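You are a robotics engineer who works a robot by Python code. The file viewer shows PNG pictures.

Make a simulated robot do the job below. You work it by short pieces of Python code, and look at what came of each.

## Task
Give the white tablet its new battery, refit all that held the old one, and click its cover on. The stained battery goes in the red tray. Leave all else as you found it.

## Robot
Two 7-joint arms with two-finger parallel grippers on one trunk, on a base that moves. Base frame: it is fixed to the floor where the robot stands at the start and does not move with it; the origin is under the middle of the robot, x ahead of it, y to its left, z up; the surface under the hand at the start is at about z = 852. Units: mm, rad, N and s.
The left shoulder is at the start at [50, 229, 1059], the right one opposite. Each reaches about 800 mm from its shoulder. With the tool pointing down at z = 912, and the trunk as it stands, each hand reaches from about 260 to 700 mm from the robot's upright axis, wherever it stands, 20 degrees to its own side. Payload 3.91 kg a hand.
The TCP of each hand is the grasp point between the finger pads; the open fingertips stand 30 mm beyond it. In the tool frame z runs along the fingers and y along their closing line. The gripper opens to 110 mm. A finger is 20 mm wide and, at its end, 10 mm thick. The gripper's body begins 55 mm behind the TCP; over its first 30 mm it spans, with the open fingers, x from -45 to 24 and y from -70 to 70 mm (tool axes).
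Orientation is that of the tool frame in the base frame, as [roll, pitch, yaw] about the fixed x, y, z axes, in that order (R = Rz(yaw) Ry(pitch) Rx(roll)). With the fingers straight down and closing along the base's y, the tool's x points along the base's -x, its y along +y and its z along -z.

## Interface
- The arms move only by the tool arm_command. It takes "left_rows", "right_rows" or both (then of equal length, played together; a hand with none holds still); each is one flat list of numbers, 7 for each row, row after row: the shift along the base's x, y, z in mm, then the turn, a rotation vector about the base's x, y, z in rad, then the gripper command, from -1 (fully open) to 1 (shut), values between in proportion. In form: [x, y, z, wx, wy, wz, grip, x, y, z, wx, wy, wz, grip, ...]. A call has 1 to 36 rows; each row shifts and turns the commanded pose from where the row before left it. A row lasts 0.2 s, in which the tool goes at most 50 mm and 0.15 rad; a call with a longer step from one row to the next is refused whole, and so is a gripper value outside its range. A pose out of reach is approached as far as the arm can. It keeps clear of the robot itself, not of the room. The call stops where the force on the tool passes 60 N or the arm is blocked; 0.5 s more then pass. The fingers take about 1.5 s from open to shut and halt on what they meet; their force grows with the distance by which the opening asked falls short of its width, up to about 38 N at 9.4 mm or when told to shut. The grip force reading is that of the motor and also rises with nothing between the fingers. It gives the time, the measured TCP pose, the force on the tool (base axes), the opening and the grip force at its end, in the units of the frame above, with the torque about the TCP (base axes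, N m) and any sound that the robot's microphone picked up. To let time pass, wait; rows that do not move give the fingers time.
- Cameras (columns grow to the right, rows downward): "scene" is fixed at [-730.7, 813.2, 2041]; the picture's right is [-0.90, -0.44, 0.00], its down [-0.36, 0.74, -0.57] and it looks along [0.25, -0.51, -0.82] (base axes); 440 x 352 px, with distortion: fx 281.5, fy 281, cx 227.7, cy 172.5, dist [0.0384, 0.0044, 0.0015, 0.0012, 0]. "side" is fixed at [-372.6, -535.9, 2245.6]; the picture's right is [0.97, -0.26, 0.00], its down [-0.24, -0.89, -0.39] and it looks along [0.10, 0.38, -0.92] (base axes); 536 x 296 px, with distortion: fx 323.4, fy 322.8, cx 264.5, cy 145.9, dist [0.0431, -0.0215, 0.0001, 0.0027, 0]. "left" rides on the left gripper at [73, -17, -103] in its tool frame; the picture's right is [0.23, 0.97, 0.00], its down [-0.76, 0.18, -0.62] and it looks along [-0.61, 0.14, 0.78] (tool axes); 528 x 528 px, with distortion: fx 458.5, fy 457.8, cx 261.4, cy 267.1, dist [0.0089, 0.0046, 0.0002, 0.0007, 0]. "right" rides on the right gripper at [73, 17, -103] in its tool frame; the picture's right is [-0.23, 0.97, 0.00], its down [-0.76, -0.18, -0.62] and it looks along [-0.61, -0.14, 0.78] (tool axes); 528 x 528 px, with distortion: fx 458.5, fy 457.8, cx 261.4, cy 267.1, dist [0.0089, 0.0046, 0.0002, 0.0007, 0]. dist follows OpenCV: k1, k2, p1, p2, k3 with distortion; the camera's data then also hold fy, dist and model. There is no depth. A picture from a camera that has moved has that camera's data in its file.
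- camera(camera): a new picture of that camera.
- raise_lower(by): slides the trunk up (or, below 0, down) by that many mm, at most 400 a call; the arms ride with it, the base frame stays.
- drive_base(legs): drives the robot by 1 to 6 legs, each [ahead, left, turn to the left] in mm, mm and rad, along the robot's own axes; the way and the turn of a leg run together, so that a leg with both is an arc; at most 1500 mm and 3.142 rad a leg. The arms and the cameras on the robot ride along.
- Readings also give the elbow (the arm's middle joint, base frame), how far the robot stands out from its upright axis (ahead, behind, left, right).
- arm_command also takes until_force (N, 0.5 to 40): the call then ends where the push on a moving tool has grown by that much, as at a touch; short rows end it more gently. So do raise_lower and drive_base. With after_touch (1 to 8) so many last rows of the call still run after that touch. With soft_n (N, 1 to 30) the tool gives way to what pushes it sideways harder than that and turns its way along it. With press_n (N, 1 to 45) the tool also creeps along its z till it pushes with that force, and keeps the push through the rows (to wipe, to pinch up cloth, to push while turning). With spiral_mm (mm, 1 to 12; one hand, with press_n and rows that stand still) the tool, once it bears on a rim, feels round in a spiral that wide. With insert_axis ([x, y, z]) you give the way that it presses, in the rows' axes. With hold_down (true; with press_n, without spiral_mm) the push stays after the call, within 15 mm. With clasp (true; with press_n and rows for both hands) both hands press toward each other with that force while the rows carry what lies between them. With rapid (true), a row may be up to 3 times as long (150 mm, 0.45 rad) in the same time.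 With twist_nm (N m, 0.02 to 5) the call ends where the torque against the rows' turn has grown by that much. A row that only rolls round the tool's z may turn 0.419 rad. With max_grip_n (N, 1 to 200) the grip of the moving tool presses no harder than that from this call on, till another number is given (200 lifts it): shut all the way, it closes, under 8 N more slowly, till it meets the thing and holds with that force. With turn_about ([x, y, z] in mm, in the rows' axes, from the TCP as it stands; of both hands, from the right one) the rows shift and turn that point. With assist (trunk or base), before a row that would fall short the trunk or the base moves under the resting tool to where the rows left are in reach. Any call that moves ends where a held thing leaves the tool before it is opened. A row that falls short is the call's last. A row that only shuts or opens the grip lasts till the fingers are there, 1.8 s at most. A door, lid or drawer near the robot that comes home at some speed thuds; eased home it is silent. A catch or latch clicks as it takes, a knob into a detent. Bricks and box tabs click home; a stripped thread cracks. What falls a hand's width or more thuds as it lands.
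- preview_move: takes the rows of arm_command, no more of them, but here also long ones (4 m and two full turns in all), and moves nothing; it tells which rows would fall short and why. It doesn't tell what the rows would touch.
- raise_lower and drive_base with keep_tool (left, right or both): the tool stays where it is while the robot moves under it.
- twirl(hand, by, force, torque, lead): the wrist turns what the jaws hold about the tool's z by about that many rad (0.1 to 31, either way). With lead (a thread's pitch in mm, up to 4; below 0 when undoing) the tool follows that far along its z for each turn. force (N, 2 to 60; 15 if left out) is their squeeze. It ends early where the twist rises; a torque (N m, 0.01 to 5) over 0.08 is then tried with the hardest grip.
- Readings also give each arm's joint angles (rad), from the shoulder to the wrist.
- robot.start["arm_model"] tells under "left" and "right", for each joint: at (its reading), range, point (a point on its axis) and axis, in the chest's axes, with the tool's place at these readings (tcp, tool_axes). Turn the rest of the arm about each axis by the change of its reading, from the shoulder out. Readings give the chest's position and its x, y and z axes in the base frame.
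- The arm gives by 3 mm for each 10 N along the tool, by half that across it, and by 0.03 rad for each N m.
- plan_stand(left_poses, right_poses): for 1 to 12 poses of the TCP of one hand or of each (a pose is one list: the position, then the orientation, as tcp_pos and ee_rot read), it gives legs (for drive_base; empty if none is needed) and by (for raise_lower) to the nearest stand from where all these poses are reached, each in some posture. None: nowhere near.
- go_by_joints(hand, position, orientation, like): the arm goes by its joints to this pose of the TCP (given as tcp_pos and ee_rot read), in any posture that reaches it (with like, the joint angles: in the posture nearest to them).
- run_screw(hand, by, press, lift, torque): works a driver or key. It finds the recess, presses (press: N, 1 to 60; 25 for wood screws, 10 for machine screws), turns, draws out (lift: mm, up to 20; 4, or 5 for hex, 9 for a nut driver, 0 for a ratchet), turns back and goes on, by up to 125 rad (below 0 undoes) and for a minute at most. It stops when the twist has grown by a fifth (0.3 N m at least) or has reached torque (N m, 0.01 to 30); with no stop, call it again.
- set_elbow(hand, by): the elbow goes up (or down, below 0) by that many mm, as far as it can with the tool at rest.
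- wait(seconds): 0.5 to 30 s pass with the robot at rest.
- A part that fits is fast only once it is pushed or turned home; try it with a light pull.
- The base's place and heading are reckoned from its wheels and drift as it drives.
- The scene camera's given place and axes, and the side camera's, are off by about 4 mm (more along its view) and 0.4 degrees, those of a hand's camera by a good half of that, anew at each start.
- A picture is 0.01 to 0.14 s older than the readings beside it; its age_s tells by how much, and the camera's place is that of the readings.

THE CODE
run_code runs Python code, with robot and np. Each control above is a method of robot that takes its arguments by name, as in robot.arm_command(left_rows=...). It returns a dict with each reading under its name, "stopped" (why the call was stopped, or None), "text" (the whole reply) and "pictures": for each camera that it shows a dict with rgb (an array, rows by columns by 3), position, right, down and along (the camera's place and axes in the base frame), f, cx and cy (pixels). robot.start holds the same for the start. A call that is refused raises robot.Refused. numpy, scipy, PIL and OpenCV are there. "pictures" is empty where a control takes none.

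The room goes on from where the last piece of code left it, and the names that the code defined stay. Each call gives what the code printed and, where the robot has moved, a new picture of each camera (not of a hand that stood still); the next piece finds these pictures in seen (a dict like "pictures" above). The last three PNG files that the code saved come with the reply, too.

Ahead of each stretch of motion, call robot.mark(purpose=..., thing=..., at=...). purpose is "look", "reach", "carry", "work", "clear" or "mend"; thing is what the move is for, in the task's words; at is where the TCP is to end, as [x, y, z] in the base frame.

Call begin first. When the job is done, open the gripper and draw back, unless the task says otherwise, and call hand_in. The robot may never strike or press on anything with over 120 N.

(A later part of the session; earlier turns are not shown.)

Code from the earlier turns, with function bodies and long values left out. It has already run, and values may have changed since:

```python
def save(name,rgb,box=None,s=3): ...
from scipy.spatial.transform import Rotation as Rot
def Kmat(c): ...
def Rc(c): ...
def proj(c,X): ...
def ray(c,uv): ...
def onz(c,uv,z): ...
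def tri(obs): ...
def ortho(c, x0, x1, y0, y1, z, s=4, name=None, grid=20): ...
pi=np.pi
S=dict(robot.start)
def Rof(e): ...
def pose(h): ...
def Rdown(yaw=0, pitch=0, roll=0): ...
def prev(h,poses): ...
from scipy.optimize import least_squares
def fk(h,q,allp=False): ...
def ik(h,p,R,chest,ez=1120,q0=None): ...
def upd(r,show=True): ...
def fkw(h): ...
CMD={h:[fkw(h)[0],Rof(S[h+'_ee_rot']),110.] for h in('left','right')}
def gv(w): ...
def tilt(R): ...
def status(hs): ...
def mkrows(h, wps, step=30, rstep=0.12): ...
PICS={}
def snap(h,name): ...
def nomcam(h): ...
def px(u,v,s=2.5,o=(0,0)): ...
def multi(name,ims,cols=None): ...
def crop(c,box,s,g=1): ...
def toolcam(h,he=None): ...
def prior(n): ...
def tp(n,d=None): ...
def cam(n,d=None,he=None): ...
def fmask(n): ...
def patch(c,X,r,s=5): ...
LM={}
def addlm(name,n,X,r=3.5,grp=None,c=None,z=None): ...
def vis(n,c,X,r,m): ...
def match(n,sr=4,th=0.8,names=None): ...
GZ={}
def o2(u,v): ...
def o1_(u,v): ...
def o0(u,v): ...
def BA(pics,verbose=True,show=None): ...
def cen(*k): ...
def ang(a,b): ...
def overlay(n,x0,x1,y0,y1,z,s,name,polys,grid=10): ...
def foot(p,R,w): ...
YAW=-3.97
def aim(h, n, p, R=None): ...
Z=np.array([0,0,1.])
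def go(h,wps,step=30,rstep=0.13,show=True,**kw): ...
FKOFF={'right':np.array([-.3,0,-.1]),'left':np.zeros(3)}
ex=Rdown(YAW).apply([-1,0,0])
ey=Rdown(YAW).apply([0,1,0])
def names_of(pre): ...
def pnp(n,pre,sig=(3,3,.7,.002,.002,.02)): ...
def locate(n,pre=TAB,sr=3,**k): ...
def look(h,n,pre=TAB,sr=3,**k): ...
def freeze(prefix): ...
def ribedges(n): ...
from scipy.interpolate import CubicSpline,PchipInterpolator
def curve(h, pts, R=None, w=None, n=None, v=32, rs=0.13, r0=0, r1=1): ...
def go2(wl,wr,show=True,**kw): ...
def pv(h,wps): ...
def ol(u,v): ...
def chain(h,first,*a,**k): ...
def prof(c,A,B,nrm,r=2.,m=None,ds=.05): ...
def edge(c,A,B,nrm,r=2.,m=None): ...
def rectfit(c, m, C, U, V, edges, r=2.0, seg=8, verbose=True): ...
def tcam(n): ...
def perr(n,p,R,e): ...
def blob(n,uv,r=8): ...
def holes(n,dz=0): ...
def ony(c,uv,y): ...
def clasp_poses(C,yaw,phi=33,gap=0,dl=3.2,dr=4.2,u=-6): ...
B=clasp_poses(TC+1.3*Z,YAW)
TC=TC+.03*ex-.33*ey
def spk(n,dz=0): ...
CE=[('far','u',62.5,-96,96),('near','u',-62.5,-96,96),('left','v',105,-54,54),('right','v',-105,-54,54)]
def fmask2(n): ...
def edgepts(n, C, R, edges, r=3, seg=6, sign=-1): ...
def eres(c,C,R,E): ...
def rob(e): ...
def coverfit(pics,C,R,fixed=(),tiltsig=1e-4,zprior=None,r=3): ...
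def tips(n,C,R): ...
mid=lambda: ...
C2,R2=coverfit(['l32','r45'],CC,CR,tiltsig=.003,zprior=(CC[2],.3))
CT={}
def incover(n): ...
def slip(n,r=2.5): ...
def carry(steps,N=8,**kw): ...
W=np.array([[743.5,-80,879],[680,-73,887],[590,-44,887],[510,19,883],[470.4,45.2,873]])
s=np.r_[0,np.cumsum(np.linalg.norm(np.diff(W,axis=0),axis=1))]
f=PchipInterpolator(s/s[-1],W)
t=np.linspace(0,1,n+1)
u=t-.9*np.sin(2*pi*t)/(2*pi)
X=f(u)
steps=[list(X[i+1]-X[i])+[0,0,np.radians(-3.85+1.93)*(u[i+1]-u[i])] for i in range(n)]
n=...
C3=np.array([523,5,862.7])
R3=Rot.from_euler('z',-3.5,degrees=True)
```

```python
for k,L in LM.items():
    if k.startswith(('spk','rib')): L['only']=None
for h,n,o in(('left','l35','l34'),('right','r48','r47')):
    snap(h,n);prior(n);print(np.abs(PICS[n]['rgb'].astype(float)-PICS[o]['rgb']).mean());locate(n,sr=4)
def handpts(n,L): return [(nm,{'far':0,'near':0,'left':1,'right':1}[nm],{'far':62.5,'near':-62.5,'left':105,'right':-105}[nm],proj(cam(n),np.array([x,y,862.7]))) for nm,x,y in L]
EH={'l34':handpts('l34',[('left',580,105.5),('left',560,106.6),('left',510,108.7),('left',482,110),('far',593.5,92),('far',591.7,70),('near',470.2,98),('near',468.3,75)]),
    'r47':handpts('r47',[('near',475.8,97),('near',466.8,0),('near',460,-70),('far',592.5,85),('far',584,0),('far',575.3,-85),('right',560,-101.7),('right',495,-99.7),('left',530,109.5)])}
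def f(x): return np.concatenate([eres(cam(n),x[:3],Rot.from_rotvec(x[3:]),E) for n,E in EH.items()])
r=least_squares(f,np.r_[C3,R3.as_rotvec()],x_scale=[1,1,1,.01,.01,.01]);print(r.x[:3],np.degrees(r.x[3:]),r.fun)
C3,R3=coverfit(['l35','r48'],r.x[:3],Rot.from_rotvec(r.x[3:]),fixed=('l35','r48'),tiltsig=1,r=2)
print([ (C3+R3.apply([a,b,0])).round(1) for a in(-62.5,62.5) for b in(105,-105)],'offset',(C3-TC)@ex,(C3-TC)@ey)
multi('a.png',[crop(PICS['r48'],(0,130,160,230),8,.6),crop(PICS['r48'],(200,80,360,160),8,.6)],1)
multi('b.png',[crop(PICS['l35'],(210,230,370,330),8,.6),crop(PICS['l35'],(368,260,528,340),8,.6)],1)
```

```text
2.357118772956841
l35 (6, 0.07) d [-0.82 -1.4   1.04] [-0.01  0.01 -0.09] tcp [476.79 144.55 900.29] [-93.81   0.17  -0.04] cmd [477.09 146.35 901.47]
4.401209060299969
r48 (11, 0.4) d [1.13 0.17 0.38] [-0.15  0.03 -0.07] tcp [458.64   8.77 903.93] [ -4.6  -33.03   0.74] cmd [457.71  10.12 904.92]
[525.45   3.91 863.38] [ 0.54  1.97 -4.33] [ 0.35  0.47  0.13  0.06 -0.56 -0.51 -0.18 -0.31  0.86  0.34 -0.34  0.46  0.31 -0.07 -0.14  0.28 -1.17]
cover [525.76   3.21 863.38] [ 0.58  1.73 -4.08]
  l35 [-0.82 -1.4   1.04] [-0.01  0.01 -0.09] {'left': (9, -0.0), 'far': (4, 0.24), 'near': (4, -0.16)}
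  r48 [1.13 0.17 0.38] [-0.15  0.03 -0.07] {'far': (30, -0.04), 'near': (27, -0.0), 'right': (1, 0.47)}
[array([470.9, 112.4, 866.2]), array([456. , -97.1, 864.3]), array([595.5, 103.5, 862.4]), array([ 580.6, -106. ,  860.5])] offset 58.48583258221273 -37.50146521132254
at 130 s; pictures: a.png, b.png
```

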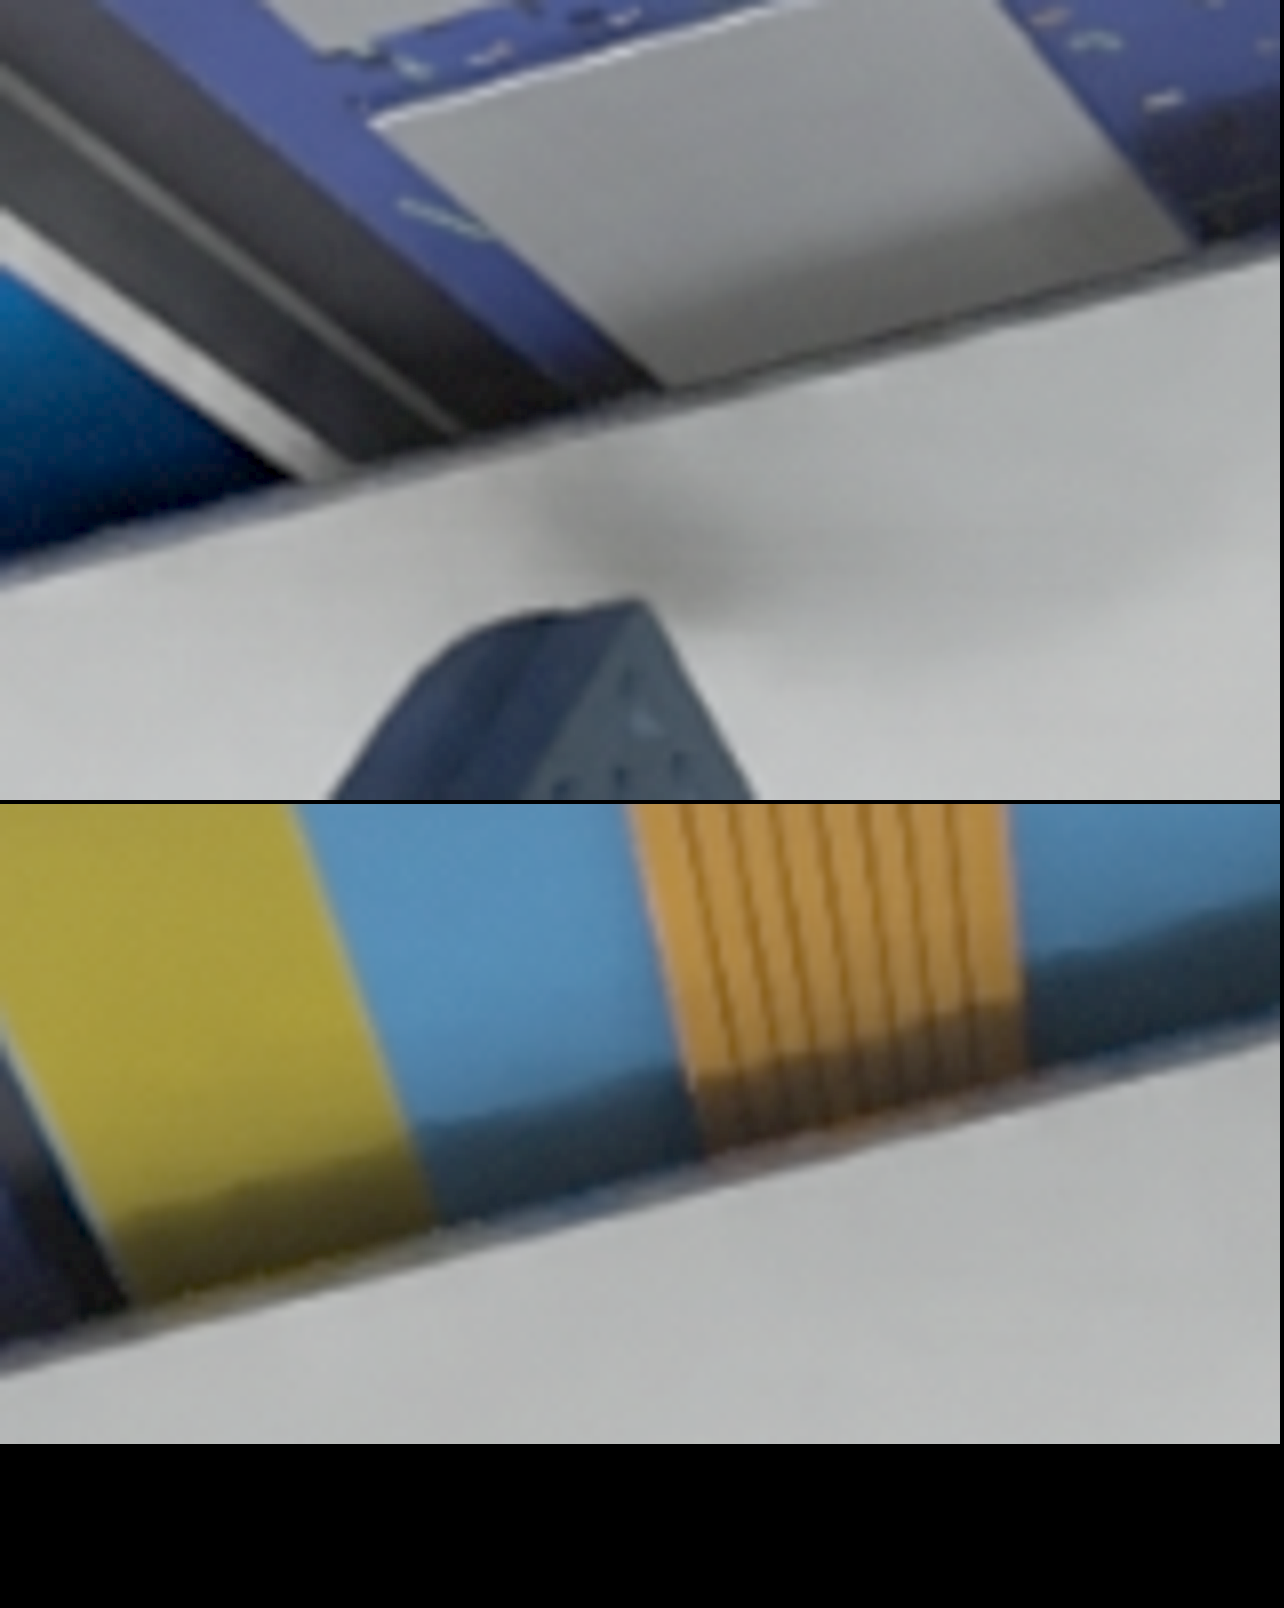

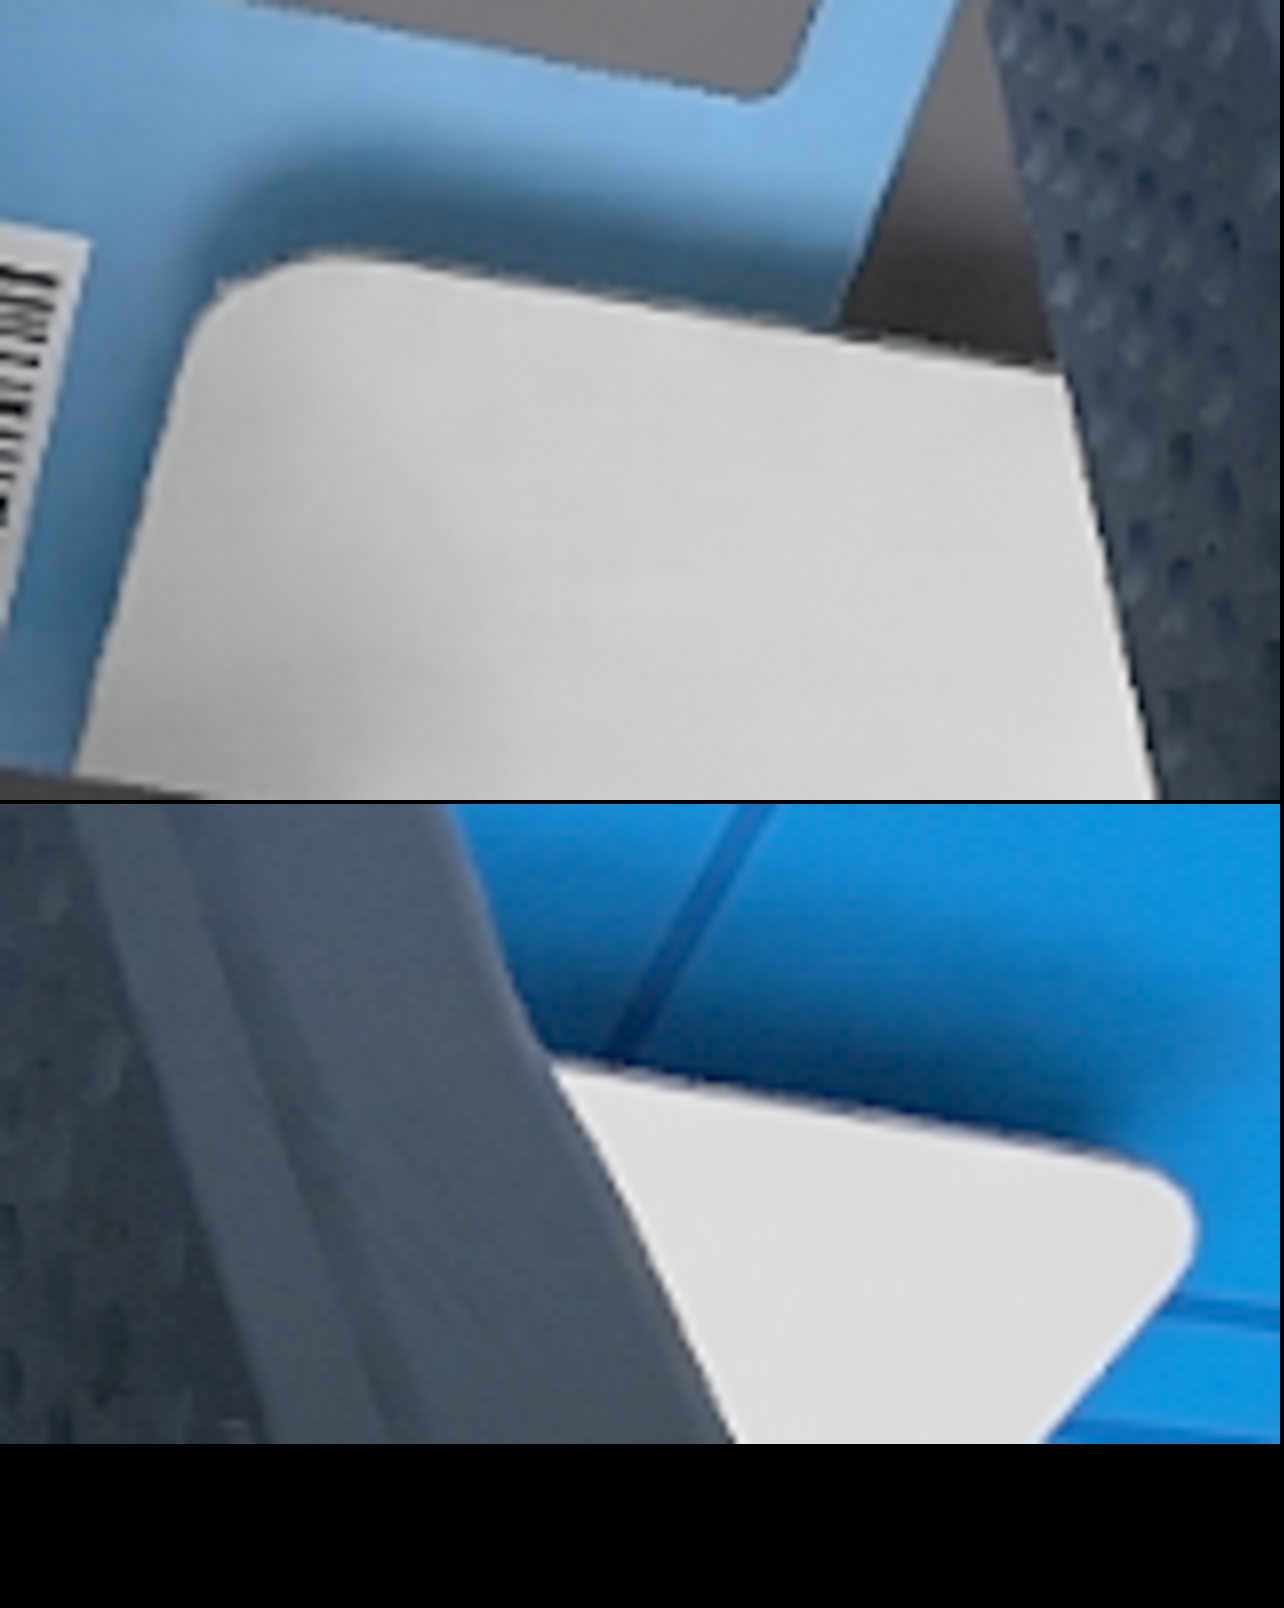

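```python
def clasp2(C,R,gap,dl=3.6,dr=4.3,ul=3,ur=-1,roll=5):
    RL=R*Rdown(-90);pL=C+R.apply([ul,105+gap,-dl])-RL.apply([-10,0,30])
    RRt=R*Rdown(0,-33,roll);pRt=C+R.apply([ur,-105-gap,-dr])-RRt.apply([10,-55,30])
    return (pL,RL),(pRt,RRt)
A=clasp2(C3,R3,2.5);print(A[0][0],A[1][0])
for n in('l35','r48'): PICS[n]['cmd']=[CMD[PICS[n]['h']][0].copy(),CMD[PICS[n]['h']][1]]
pl,Rl=aim('left','l35',*A[0]);pr,Rr=aim('right','r48',*A[1])
robot.mark(purpose='mend',thing='tablet cover',at=list(A[1][0]))
go2(curve('left',[pl+9*Z],Rl,n=4),curve('right',[pr+13*Z],Rr,n=4))
look('left','l36');snap('right','r49');prior('r49')
C4,R4=coverfit(['l35','r48','l36','r49'],C3,R3,fixed=('l35','r48','l36') if PICS['l36'].get('fit',(0,))[0]>=3 else ('l35','r48'),tiltsig=1,r=3.5)
tips('l36',C4,R4);tips('r49',C4,R4);
```

```text
[537.9  119.9  890.73] [513.81 -51.74 894.13]
t 131.7 stopped: None chest [146.8, 0.1, 1055.4]
  >> left joints allow a turn about the tool's z of: [2.618, -3.316]
  >> right joints allow a turn about the tool's z of: [4.363, -2.094]
  left cmd [538.2  121.69 900.91] fk [537.16 121.1  900.2 ] read [537.1, 120.8, 899.7] ypr [-94.34   1.43   0.57] 
     F [-0.2, 0.3, -0.5] T [0.01, 0.01, 0.0] w 51.9 gf 0.1 q [1.548, 0.661, -1.429, 1.997, 1.63, -1.712, -0.307]
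  right cmd [512.88 -50.39 908.12] fk [511.65 -50.81 908.  ] read [512.2, -51.2, 908.4] ypr [ -4.64 -31.89   3.3 ] 
     F [-1.3, 0.4, 0.4] T [-0.01, 0.04, 0.0] w 110.0 gf 0.0 q [1.768, 0.469, -1.686, 2.347, -2.009, 1.552, -1.141]
l36 (10, 0.1) d [ 0.03 -1.37  0.97] [ 0.02  0.02 -0.16] tcp [537.48 119.62 899.65] [-94.49   1.47   0.66] cmd [538.2  121.69 900.91]
cover [525.62   3.22 863.46] [ 0.57  1.75 -4.1 ]
  l35 [-0.82 -1.4   1.04] [-0.01  0.01 -0.09] {'left': (9, 0.0), 'far': (4, 0.3), 'near': (4, -0.06)}
  r48 [1.13 0.17 0.38] [-0.15  0.03 -0.07] {'far': (30, -0.01), 'near': (27, 0.0), 'right': (1, 0.54)}
  l36 [ 0.03 -1.37  0.97] [ 0.02  0.02 -0.16] {'left': (7, -0.05), 'near': (3, -0.08)}
  r49 [-0.24 -0.45 -0.11] [-0.06  0.03  0.04] {'far': (18, -0.0), 'right': (16, 0.0)}
l36 tips in cover frame [[-23.47, 107.46, 5.12], [28.43, 107.11, 5.34]] rot [-90.38  -0.25   0.04]
r49 tips in cover frame [[-3.19, -107.71, 9.36], [-3.97, 1.82, 19.45]] rot [  0.49 -33.24   5.53]
at 132 s; pictures: scene, right, left, side
```

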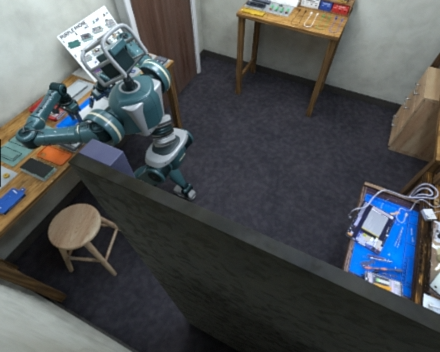

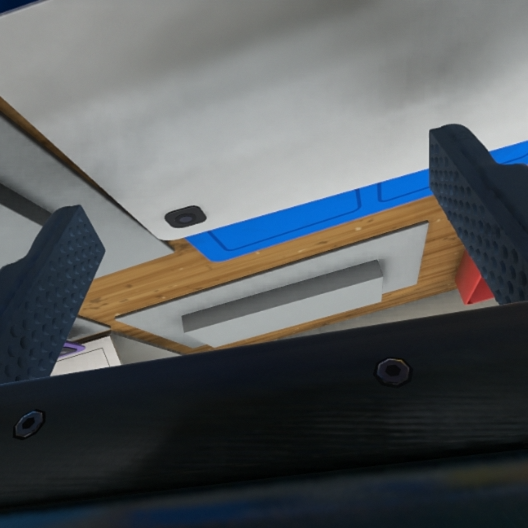

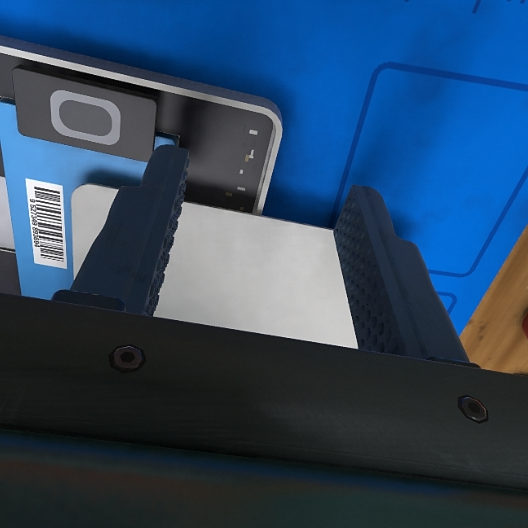

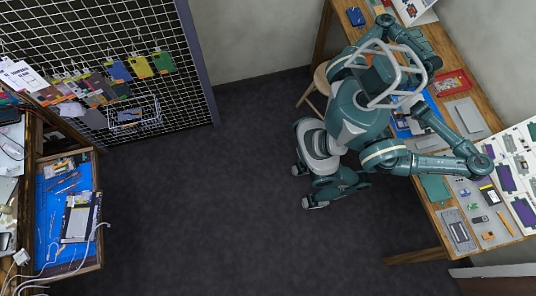

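```python
c=cam('l35')
for i,uv in enumerate([(44,27),(115,39),(182,51),(248,62),(312,73),(375,84),(435,94),(494,104)]): addlm(f'tabmat{i}','l35',onz(c,uv,GZ['mat']),2.5,None,c)
c=cam('l36')
for i,uv in enumerate([(381,68),(470,272)]): addlm(f'tabmatc{i}','l36',onz(c,uv,GZ['mat']),5,None,c)
A=clasp2(C4,R4,1.6,roll=5.3)
pl,Rl=aim('left','l36',*A[0]);pr,Rr=aim('right','r49',A[1][0])
go2([(pl+[0,.7,3],Rl,None,2),(pl,Rl,None,2)],[(pr+[0,-.9,4],Rr,None,2),(pr,Rr,None,2)],until_force=4)
look('left','l37');snap('right','r50');prior('r50')
C4,R4=coverfit(['l35','r48','l36','r49','l37','r50'],C4,R4,fixed=('l35','r48','l36','l37'),tiltsig=1,r=3.5)
tl=tips('l37',C4,R4);tr=tips('r50',C4,R4);
```

```text
t 132.8 stopped: None chest [146.8, -0.0, 1055.4]
  >> left joints allow a turn about the tool's z of: [2.618, -3.316]
  >> right joints allow a turn about the tool's z of: [4.363, -2.094]
  left cmd [538.47 121.09 892.06] fk [537.54 120.02 890.99] read [538.1, 119.9, 889.8] ypr [-93.89   1.96   0.36] 
     F [-0.4, -0.6, 0.3] T [0.0, -0.01, 0.0] w 51.9 gf 0.1 q [1.529, 0.661, -1.438, 1.993, 1.616, -1.696, -0.305]
  right cmd [515.25 -49.29 894.47] fk [514.36 -50.44 893.92] read [515.0, -51.0, 893.3] ypr [ -4.64 -31.89   3.3 ] 
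     F [0.1, -0.4, -0.4] T [-0.02, -0.01, -0.04] w 110.0 gf 0.0 q [1.74, 0.464, -1.719, 2.339, -2.058, 1.539, -1.133]
l37 (10, 0.09) d [-0.95 -1.45  0.68] [ 0.01  0.05 -0.2 ] tcp [538.02 118.93 890.41] [-93.99   1.95   0.4 ] cmd [538.47 121.09 892.06]
cover [525.55   3.24 863.5 ] [ 0.57  1.75 -4.11]
  l35 [-0.82 -1.4   1.04] [-0.01  0.01 -0.09] {'left': (9, 0.05), 'far': (4, 0.35), 'near': (4, -0.02)}
  r48 [1.13 0.17 0.38] [-0.15  0.03 -0.07] {'far': (30, -0.02), 'near': (27, 0.0), 'right': (1, 0.6)}
  l36 [ 0.03 -1.37  0.97] [ 0.02  0.02 -0.16] {'left': (7, -0.05), 'near': (3, 0.01)}
  r49 [-0.26 -0.48 -0.12] [-0.06  0.03  0.04] {'far': (18, -0.0), 'right': (16, -0.0)}
  l37 [-0.95 -1.45  0.68] [ 0.01  0.05 -0.2 ] {'left': (7, -0.05), 'near': (4, -0.07)}
  r50 [ 1.56 -1.85  0.33] [-0.09  0.08 -0.01] {'far': (18, 0.0), 'near': (3, -0.45), 'right': (12, 0.01)}
l37 tips in cover frame [[-22.7, 106.34, -3.87], [29.2, 106.45, -4.06]] rot [-89.88   0.2   -0.25]
r50 tips in cover frame [[1.63, -107.66, -5.29], [1.0, 1.87, 4.76]] rot [  0.4  -33.23   5.46]
at 133 s; pictures: scene, right, left, side
```

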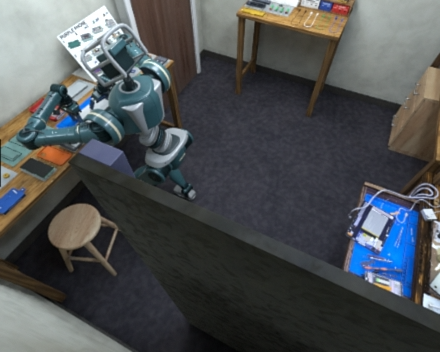

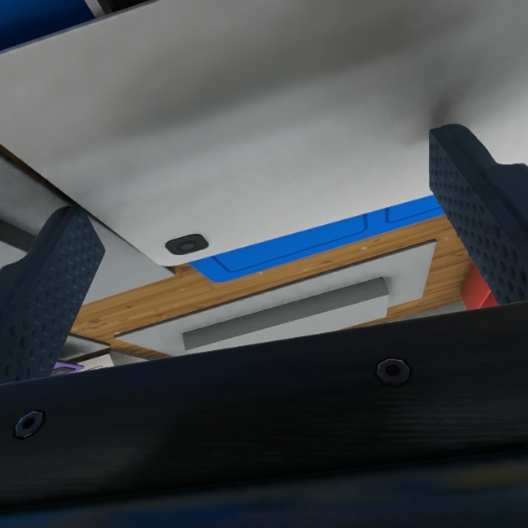

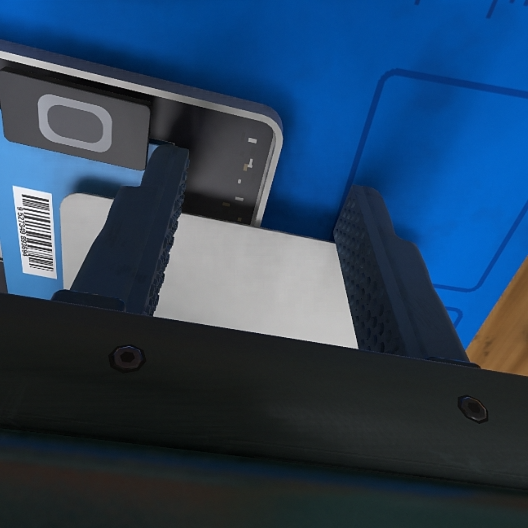

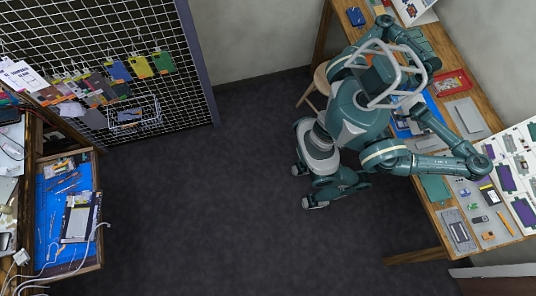

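```python
V4=R4.apply([0,1,0])
go2([(CMD['left'][0]-1.7*V4,None,None,1),(CMD['left'][0]-4.2*V4,None,None,3)],[(CMD['right'][0]+2.6*V4,None,None,1),(CMD['right'][0]+5.1*V4,None,None,3)])
look('left','l38');snap('right','r51');prior('r51');PICS['r51']['d']=PICS['r50']['d'].copy()
def coverfit2(pics,C,R,fixed,sig=(2,2,.3,.002,.002,.01),r=2.5):
    C0,R0_=C.copy(),R
    for it in range(2):
        E={n:edgepts(n,C,R,CE,r if it==0 else 1.5) for n in pics};free=[n for n in pics if n not in fixed]
        def f(x):
            Cx=C0+x[:3];Rx=Rot.from_rotvec(x[3:6])*R0_;r=[x[:6]/np.array(sig)]
            for n in pics:
                d=x[6+6*free.index(n):][:6] if n in free else None
                if E[n]: r.append(rob(eres(cam(n,d),Cx,Rx,E[n])/.25))
                if n in free: r.append((d-[0,-1,.3,0,0,-.002])/np.array([.9,.9,.8,.002,.002,.002]))
            return np.concatenate(r)
        x=least_squares(f,np.concatenate([np.zeros(6)]+[PICS[n]['d'] for n in free]),x_scale=[1,1,1,.005,.005,.005]*(1+len(free))).x
        C=C0+x[:3];R=Rot.from_rotvec(x[3:6])*R0_
        for j,n in enumerate(free): PICS[n]['d']=x[6+6*j:][:6].copy()
    print('cover',C,np.degrees(R.as_rotvec()),'offset u %.2f v %.2f yaw %.2f'%((C-TC)@ex,(C-TC)@ey,np.degrees(R.as_rotvec()[2])-YAW))
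    for n in pics:
        e=eres(cam(n),C,R,E[n]) if E[n] else [];print(' ',n,PICS[n]['d'][:3],np.degrees(PICS[n]['d'][3:]),{k:(sum(a[0]==k for a in E[n]),round(float(np.median([b for a,b in zip(E[n],e) if a[0]==k])),2)) for k in {a[0] for a in E[n]}})
    return C,R
C5,R5=coverfit2(['l38','r51'],C4,R4,('l38',));tips('l38',C5,R5);tips('r51',C5,R5);
```

```text
t 133.8 stopped: None chest [146.8, -0.0, 1055.4]
  >> left joints allow a turn about the tool's z of: [2.618, -3.316]
  >> right joints allow a turn about the tool's z of: [4.363, -2.094]
  left cmd [538.17 116.9  892.02] fk [537.99 118.37 891.15] read [536.9, 117.9, 890.4] ypr [-93.89   1.94   0.71] 
     F [-0.2, 7.0, 0.2] T [0.15, 0.03, -0.06] w 51.9 gf 0.0 q [1.531, 0.651, -1.44, 1.988, 1.614, -1.702, -0.298]
  right cmd [515.62 -44.21 894.51] fk [514.74 -47.39 893.98] read [515.9, -48.1, 892.6] ypr [ -5.03 -31.7    2.88] 
     F [-0.2, -6.2, 0.7] T [-0.19, 0.01, 0.03] w 110.0 gf 0.3 q [1.74, 0.447, -1.717, 2.327, -2.051, 1.548, -1.127]
l38 (12, 0.08) d [ 0.64 -0.96  0.45] [ 0.01  0.02 -0.15] tcp [537.7  116.83 890.4 ] [-94.04   1.95   0.78] cmd [538.17 116.9  892.02]
cover [525.18   3.02 863.54] [ 0.65  1.77 -4.15] offset u 57.93 v -37.73 yaw -0.18
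  l38 [ 0.64 -0.96  0.45] [ 0.01  0.02 -0.15] {'left': (7, -0.0), 'near': (4, -0.01)}
  r51 [ 0.31 -1.15  0.04] [-0.08 -0.01 -0.11] {'far': (18, 0.0), 'near': (3, -0.16), 'right': (9, 0.02)}
l38 tips in cover frame [[-22.6, 104.67, -4.1], [29.3, 104.77, -4.3]] rot [-89.88   0.22   0.05]
r51 tips in cover frame [[1.61, -104.95, -5.55], [1.86, 4.66, 3.71]] rot [ -0.15 -33.2    4.74]
at 134 s; pictures: scene, side
```

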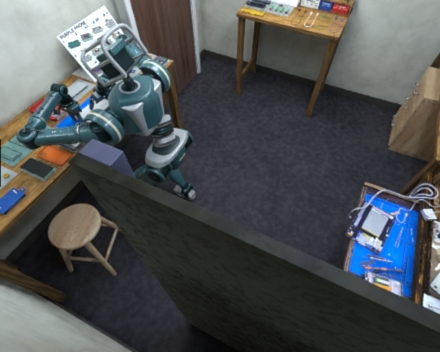

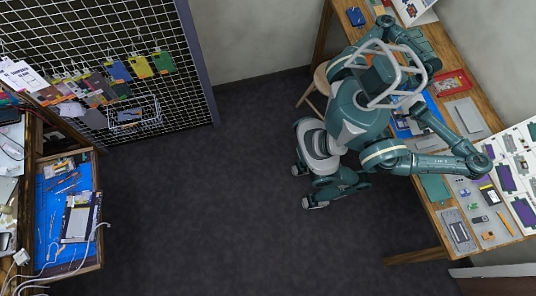

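```python
for n in('l38','r51'):
    q,Q=tp(n);CT[PICS[n]['h']]=(Q.inv().apply(C5-q),Q.inv()*R5)
CCMD=C5+np.array([.3,.7,1.5])
def rigid(d,rv=(0,0,0),n=4,sq=0,ease=.8,show=True,**kw):
    global CCMD
    d=np.array(d,float);rv=np.array(rv,float);t=np.linspace(0,1,n+1)[1:];u=t-ease*np.sin(2*pi*t)/(2*pi);W={}
    for h,sg in(('left',-1),('right',1)):
        p,R,w=CMD[h];W[h]=[(CCMD+d*a+Rot.from_rotvec(rv*a).apply(p-CCMD)+sg*sq*ey,Rot.from_rotvec(rv*a)*R,None,1) for a in u]
    CCMD=CCMD+d;return go2(W['left'],W['right'],show=show,**kw)
RT=Rot.from_euler('z',YAW,degrees=True)
rigid([0,0,6.8],(RT*R5.inv()).as_rotvec(),n=5,sq=1.2)
look('left','l39');snap('right','r52');prior('r52');slip('l39');slip('r52')
```

```text
t 135.1 stopped: None chest [146.8, -0.0, 1055.4]
  >> left joints allow a turn about the tool's z of: [2.618, -3.316]
  >> right joints allow a turn about the tool's z of: [4.363, -2.094]
  left cmd [536.94 116.07 897.77] fk [536.73 117.99 896.35] read [537.4, 117.6, 895.5] ypr [-93.88   0.12   0.47] 
     F [0.6, 9.9, 0.7] T [0.26, -0.01, -0.14] w 51.9 gf 0.2 q [1.539, 0.658, -1.431, 2.014, 1.6, -1.7, -0.281]
  right cmd [514.95 -42.67 901.59] fk [514.52 -47.04 901.21] read [514.5, -48.5, 900.7] ypr [ -4.94 -33.27   2.08] 
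     F [0.3, -9.3, -0.6] T [-0.25, 0.0, -0.07] w 110.0 gf 0.4 q [1.758, 0.433, -1.712, 2.334, -2.051, 1.574, -1.117]
l39 (13, 0.09) d [-0.09 -0.69  1.22] [ 0.03  0.05 -0.08] tcp [536.78 116.63 895.8 ] [-93.92   0.16   0.54] cmd [536.94 116.07 897.77]
l39 cover [525.3    2.68 869.04] [ 0.48 -0.03 -4.04] {'left': (7, 0.05), 'near': (4, -0.17)}
r52 cover [523.83   3.31 870.75] [-0.02  0.23 -4.04] {'far': (18, 0.3), 'near': (3, -0.5), 'right': (9, -0.15)}
at 135 s; pictures: scene, right, left, side
```

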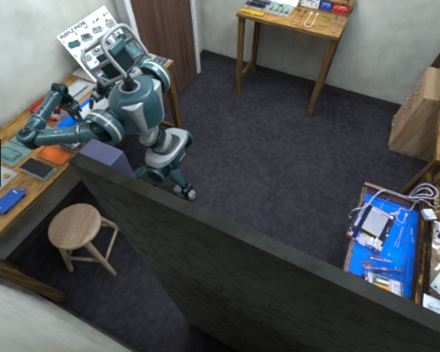

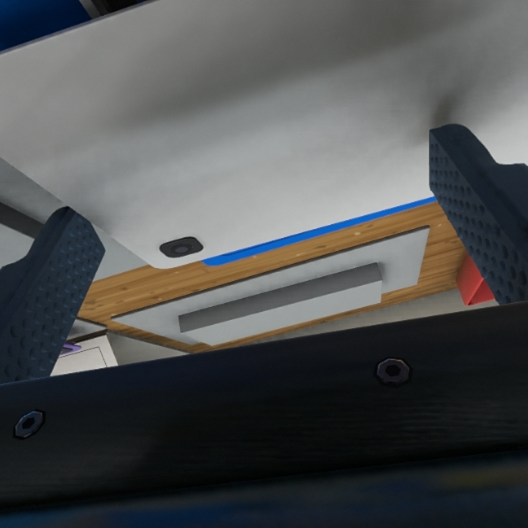

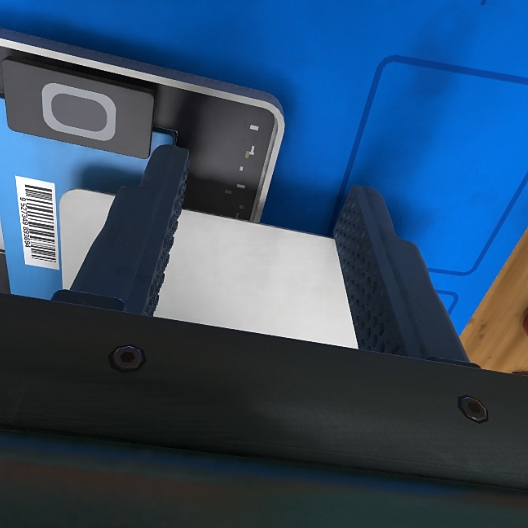

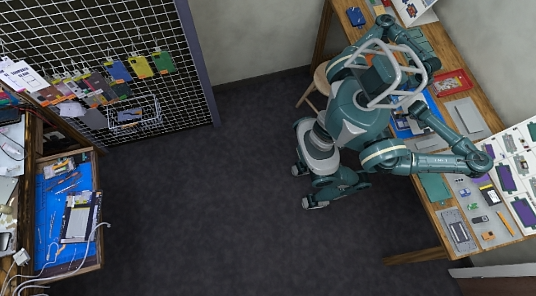

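```python
robot.mark(purpose='carry',thing='tablet cover',at=[460,-6,895])
rigid([TC[0]-524.8,TC[1]-2.7,0],n=14)
look('left','l40');snap('right','r53');prior('r53');slip('l40');slip('r53')
multi('a.png',[crop(PICS[n],(0,0,528,340),2) for n in('l40','r53')],1)
```

```text
t 138.2 stopped: None chest [146.8, -0.0, 1055.4]
  >> left joints allow a turn about the tool's z of: [2.793, -3.142]
  >> right joints allow a turn about the tool's z of: [4.014, -2.269]
  left cmd [482.15 158.04 897.77] fk [481.53 160.07 896.07] read [481.2, 159.4, 893.8] ypr [-93.43  -0.     0.63] 
     F [1.3, 11.0, 0.0] T [0.32, -0.01, 0.02] w 51.9 gf 0.1 q [1.522, 0.85, -1.401, 2.264, 1.632, -1.705, -0.216]
  right cmd [460.16  -0.7  901.59] fk [460.61  -5.21 901.08] read [460.9, -5.6, 899.1] ypr [ -4.86 -33.44   1.67] 
     F [-0.7, -10.1, -0.1] T [-0.32, 0.02, -0.09] w 110.0 gf 0.4 q [1.751, 0.194, -1.67, 2.356, -1.991, 1.705, -0.892]
l40 (9, 0.2) d [-0.05 -1.51  1.88] [ 0.01 -0.01 -0.11] tcp [481.8  158.32 895.4 ] [-93.6    0.02   0.65] cmd [482.15 158.04 897.77]
l40 cover [471.02  44.36 868.39] [ 0.59 -0.17 -3.72] {'left': (7, 0.1), 'near': (4, -0.15)}
r53 cover [469.91  45.95 869.53] [-0.52  0.   -3.9 ] {'far': (18, 0.55), 'near': (3, -0.45), 'right': (9, -0.15)}
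at 138 s; pictures: scene, right, left, side, a.png
```

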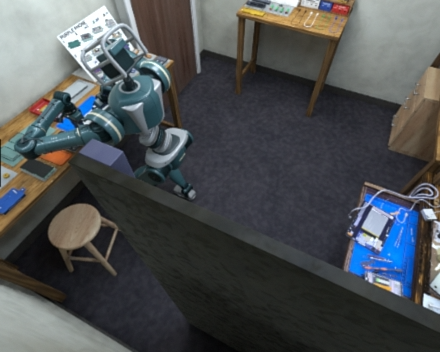

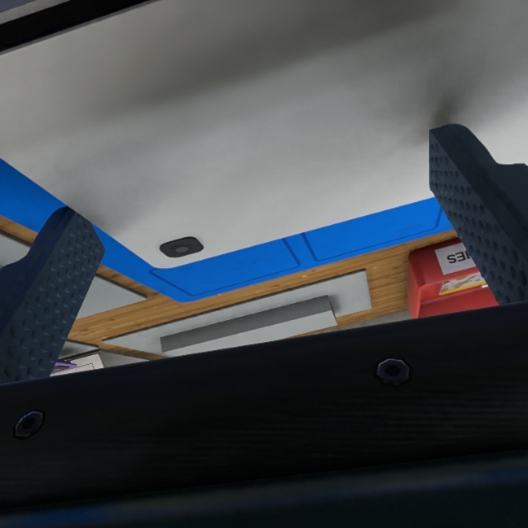

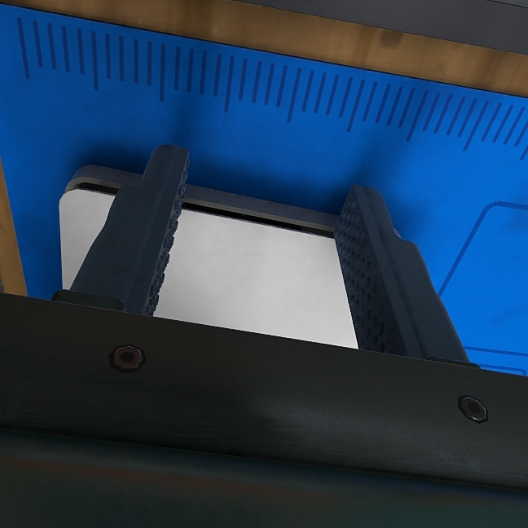

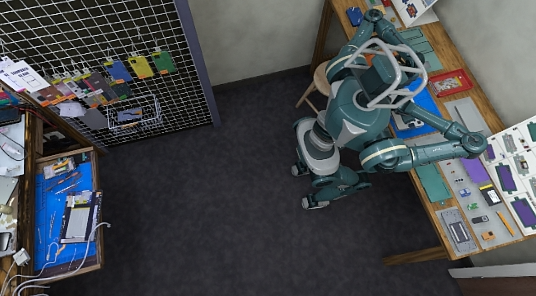

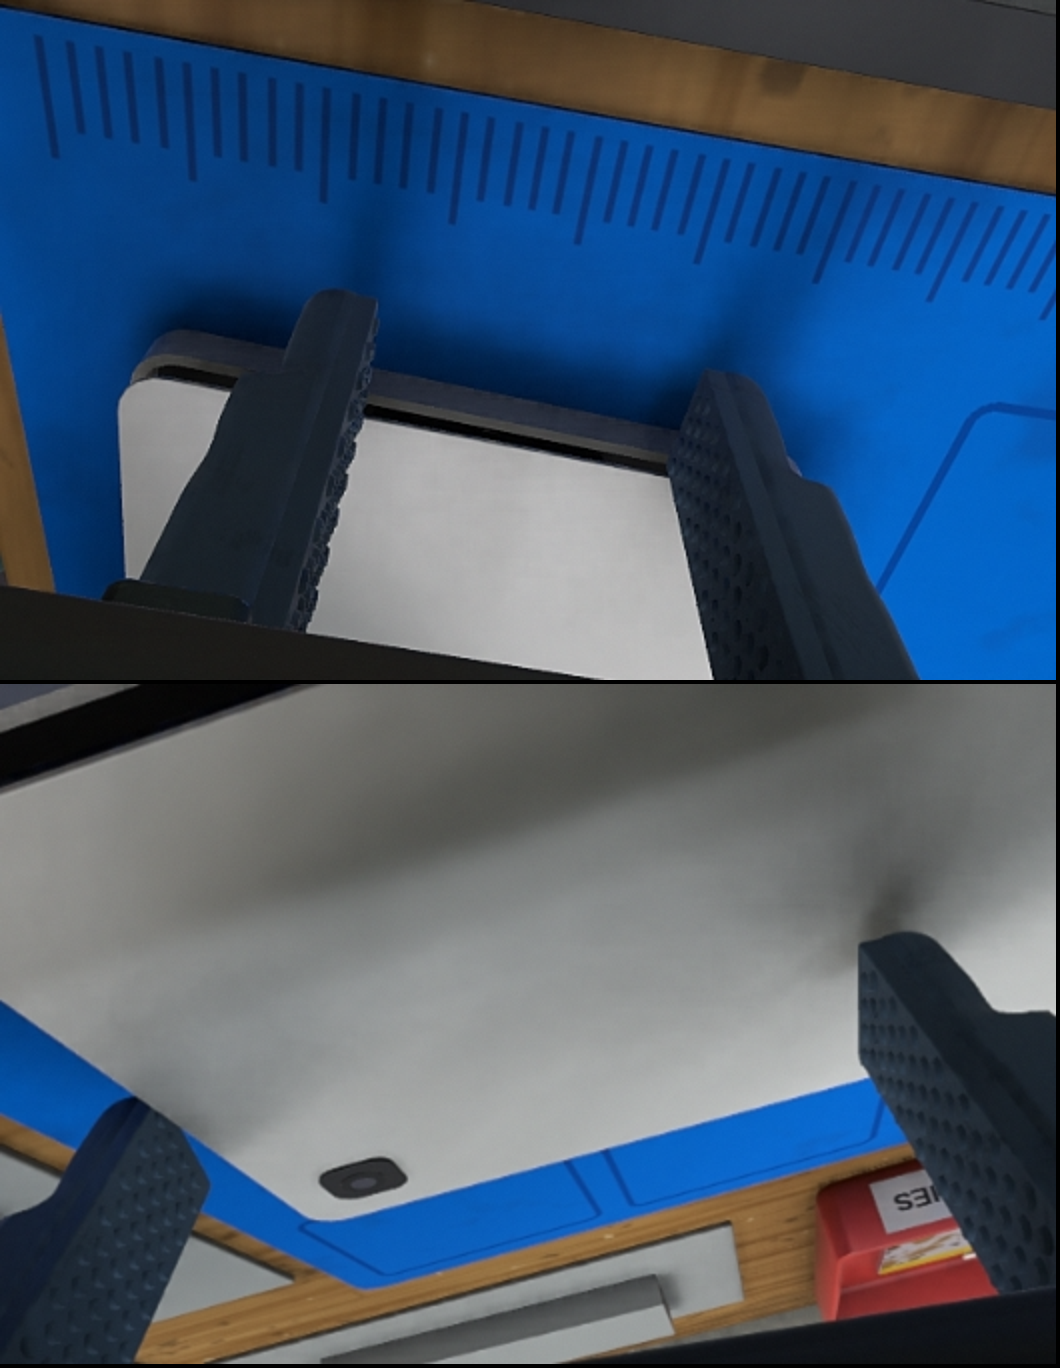

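```python
RI=[('far','u',60.7,-90,90),('near','u',-60.7,-90,90),('left','v',103.2,-52,52),('right','v',-103.2,-52,52)]
for n in('r2','l2','l35','r48'):
    E=edgepts(n,TC,RT,RI,.9,sign=1);e=eres(cam(n),TC,RT,E);print(n,{k:(sum(a[0]==k for a in E),round(float(np.median([b for a,b in zip(E,e) if a[0]==k])),2)) for k in {a[0] for a in E}})
c=cam('r48')
for i,(uv,z,r_) in enumerate([((276,271),GZ['mat'],7),((172,296),GZ['mat'],7),((167,301),GZ['mat'],8),((356,310),853,10),((345,273),853,8)]): addlm(f'tabfar{i}','r48',onz(c,uv,z),r_,None,c)
for k in names_of(('tabfar',)): LM[k]['only']=['r48']+[f'r{i}' for i in range(53,70)]
def joint(nl,nr,C,R):
    match(nr,5,.7,names_of(('tabfar',)))
    for it in range(2):
        E={n:edgepts(n,C,R,CE,2 if it==0 else 1.2) for n in(nl,nr)}
        G={nl:edgepts(nl,TC,RT,RI[2:3],1.2,sign=1),nr:edgepts(nr,TC,RT,[('near','u',-60.7,-96,-20)],2.2 if it==0 else 1.2,seg=3,sign=1)}
        K={n:[k for k in names_of(('tabmat','tabfar')) if n in LM[k]['obs']] for n in(nl,nr)}
        def f(x):
            Cx=x[:3];Rx=Rot.from_rotvec(x[3:6])*RT;r=[]
            for j,n in enumerate((nl,nr)):
                d=x[6+6*j:][:6];c=cam(n,d);r.append(rob(eres(c,Cx,Rx,E[n])/np.array([.5 if e[0]=='far' else .15 for e in E[n]])))
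                if G[n]: r.append(rob(eres(c,TC,RT,G[n])/.2))
                if K[n]: r.append(rob((proj(c,[LM[k]['X'] for k in K[n]])-[LM[k]['obs'][n] for k in K[n]]).ravel()/(.25 if j==0 else .5)))
                r.append((d-[0,-1,.5,0,0,-.002])/np.array([.9,.9,.8,.002,.002,.002]))
                q,Q=tp(n,d);e,Eo=CT[PICS[n]['h']];pt=np.array([0,105 if j==0 else -105,0.])
                r.append((q+Q.apply(e+Eo.apply(pt))-Cx-Rx.apply(pt))/.4)
            return np.concatenate(r)
        o=least_squares(f,np.r_[C,(R*RT.inv()).as_rotvec(),PICS[nl]['d'],PICS[nr]['d']],x_scale=[1,1,1,.005,.005,.005]*3);x=o.x
        C=x[:3];R=Rot.from_rotvec(x[3:6])*RT;PICS[nl]['d']=x[6:12].copy();PICS[nr]['d']=x[12:].copy()
    sd=np.sqrt(np.diag(np.linalg.inv(o.jac.T@o.jac)))
    print('cost %.1f'%o.cost,{n:(len(E[n]),len(G[n]),len(K[n])) for n in E},'d',x[6:9],x[12:15],'sd',sd[:3],np.degrees(sd[3:6]))
    for nm,pt in(('left end',[0,105,0]),('right end',[0,-105,0]),('near',[-62.5,0,0]),('far',[62.5,0,0])): print('  ',nm,RT.inv().apply(C+R.apply(pt)-TC)-pt)
    tips(nl,TC,RT);tips(nr,TC,RT);return C,R
C6,R6=joint('l40','r53',np.array([470.4,44.5,869.5]),RT)
```

```text
r2 {'left': (5, -0.4), 'far': (26, -0.38), 'near': (26, 0.3), 'right': (17, 0.4)}
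l2 {'left': (17, -0.3), 'far': (10, -0.3), 'near': (6, 0.2)}
l35 {'left': (10, -0.35), 'near': (3, 0.2)}
r48 {'near': (1, 0.5), 'right': (3, 0.25)}
cost 24.7 {'l40': (12, 7, 9), 'r53': (30, 2, 5)} d [-0.07 -1.5   1.81] [ 1.25 -1.06 -0.1 ] sd [0.12 0.16 0.22] [0.09 0.12 0.1 ]
   left end [ 0.37 -0.15  7.66]
   right end [ 1.72 -0.15  8.34]
   near [ 1.05 -0.55  7.71]
   far [1.05 0.25 8.29]
l40 tips in cover frame [[-22.03, 104.39, 3.55], [29.87, 104.73, 3.5]] rot [-89.64   0.05   0.67]
r53 tips in cover frame [[2.95, -104.65, 3.09], [2.99, 5.03, 11.49]] rot [ -0.03 -33.28   4.37]
at 138 s; pictures: none, as the robot has not moved
```

```python
RI=[('far','u',60.35,-90,90),('near','u',-60.4,-90,90),('left','v',102.85,-52,52),('right','v',-102.85,-52,52)]
_ep=edgepts
def edgepts(n,C,R,edges,*a,**k): return _ep(n,C,R,[(e[0],e[1],-60.4,e[3],e[4]) if e[2]==-60.7 else e for e in edges],*a,**k)
rigid(-1.05*ex-2.0*Z,np.radians([0,.2,-.35]),n=4,sq=-1.8)
look('left','l41');snap('right','r54');prior('r54');PICS['r54']['d']=np.array([.5,-1,0,0,0,-.002]);slip('l41');slip('r54')
C6,R6=joint('l41','r54',TC+6*Z,RT)
```

```text
t 139.3 stopped: None chest [146.8, -0.0, 1055.4]
  >> left joints allow a turn about the tool's z of: [2.793, -3.142]
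  >> right joints allow a turn about the tool's z of: [4.014, -2.269]
  left cmd [482.   159.83 895.73] fk [481.69 160.2  894.3 ] read [482.4, 160.1, 893.4] ypr [-94.     0.31   0.14] 
     F [0.4, 5.6, 0.0] T [0.18, 0.0, -0.1] w 52.0 gf 0.1 q [1.515, 0.857, -1.4, 2.264, 1.63, -1.695, -0.234]
  right cmd [458.8   -2.36 899.63] fk [458.25  -4.98 899.3 ] read [458.6, -6.5, 898.5] ypr [ -4.92 -33.3    1.95] 
     F [-0.2, -6.1, -0.3] T [-0.18, 0.01, -0.05] w 110.0 gf 0.1 q [1.747, 0.192, -1.672, 2.361, -1.993, 1.703, -0.883]
l41 (9, 0.17) d [-0.58 -1.39  0.86] [ 0.   -0.02 -0.04] tcp [481.85 158.97 893.38] [-94.08   0.28   0.11] cmd [482.   159.83 895.73]
l41 cover [469.99  44.86 867.48] [ 0.05  0.07 -4.2 ] {'left': (7, 0.05), 'near': (3, -0.15)}
r54 cover [468.77  44.58 868.47] [-0.21  0.18 -4.06] {'far': (18, 0.05), 'near': (3, -0.2), 'right': (9, -0.2)}
cost 12.3 {'l41': (12, 8, 9), 'r54': (30, 6, 5)} d [-0.59 -1.37  0.88] [ 1.2  -0.38 -0.49] sd [0.12 0.16 0.2 ] [0.09 0.1  0.1 ]
   left end [0.05 0.18 5.77]
   right end [-0.4   0.18  6.28]
   near [-0.17  0.32  5.98]
   far [-0.17  0.05  6.07]
l41 tips in cover frame [[-22.28, 104.97, 1.83], [29.72, 104.85, 1.57]] rot [-90.13   0.29   0.07]
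r54 tips in cover frame [[1.0, -104.41, 1.08], [1.2, 5.22, 10.06]] rot [ -0.12 -33.06   4.62]
at 139 s; pictures: scene, side
```

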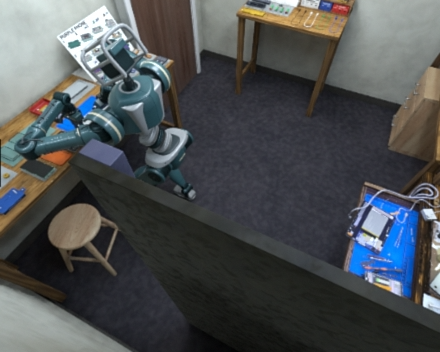

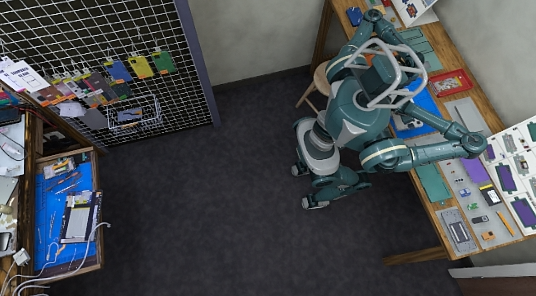

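```python
go2([(CMD['left'][0]-3.6*Z-.35*ey,None,None,4)],[(CMD['right'][0]-1.0*Z+.25*ex+.1*ey,None,None,4)],until_force=3)
look('left','l42');snap('right','r55');prior('r55');PICS['r55']['d']=np.array([.5,-1,0,0,0,-.002]);slip('l42');slip('r55')
C6,R6=joint('l42','r55',TC+3.7*Z,Rot.from_rotvec(-.014*ex)*RT)
```

```text
t 140.6 stopped: None chest [146.8, -0.0, 1055.4]
  >> left joints allow a turn about the tool's z of: [2.618, -3.142]
  >> right joints allow a turn about the tool's z of: [4.014, -2.269]
  left cmd [481.97 159.48 892.13] fk [481.84 160.4  890.97] read [483.1, 159.4, 888.5] ypr [-93.94   0.38   0.03] 
     F [0.3, 6.2, 0.0] T [0.18, -0.02, -0.08] w 52.0 gf 0.6 q [1.508, 0.859, -1.405, 2.265, 1.62, -1.689, -0.234]
  right cmd [459.06  -2.28 898.63] fk [458.77  -5.27 898.1 ] read [459.8, -5.5, 897.1] ypr [ -4.92 -33.3    1.95] 
     F [0.2, -6.0, -0.2] T [-0.16, 0.02, -0.06] w 110.0 gf 0.4 q [1.745, 0.192, -1.676, 2.36, -1.997, 1.703, -0.883]
l42 (9, 0.15) d [-1.48 -0.01  1.15] [ 0.    0.01 -0.09] tcp [481.77 158.82 889.92] [-94.03   0.35   0.06] cmd [481.97 159.48 892.13]
l42 cover [469.98  44.67 864.15] [-0.01  0.14 -4.15] {'left': (7, 0.05), 'near': (3, -0.25)}
r55 cover [469.65  44.96 867.87] [-0.18  0.15 -4.1 ] {'far': (18, -1.97), 'near': (3, -0.55), 'right': (9, -0.25)}
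cost 15.4 {'l42': (12, 8, 9), 'r55': (30, 7, 4)} d [-1.49 -0.03  1.08] [ 0.58 -0.75 -0.68] sd [0.11 0.16 0.2 ] [0.09 0.11 0.1 ]
   left end [0.01 0.05 2.35]
   right end [-0.25  0.08  5.48]
   near [-0.12  0.14  3.86]
   far [-0.12 -0.01  3.97]
l42 tips in cover frame [[-22.37, 104.75, -1.7], [29.63, 104.68, -2.02]] rot [-90.07   0.35   0.09]
r55 tips in cover frame [[1.2, -104.39, 0.25], [1.45, 5.24, 9.25]] rot [ -0.16 -33.11   4.61]
at 141 s; pictures: scene, left, side
```

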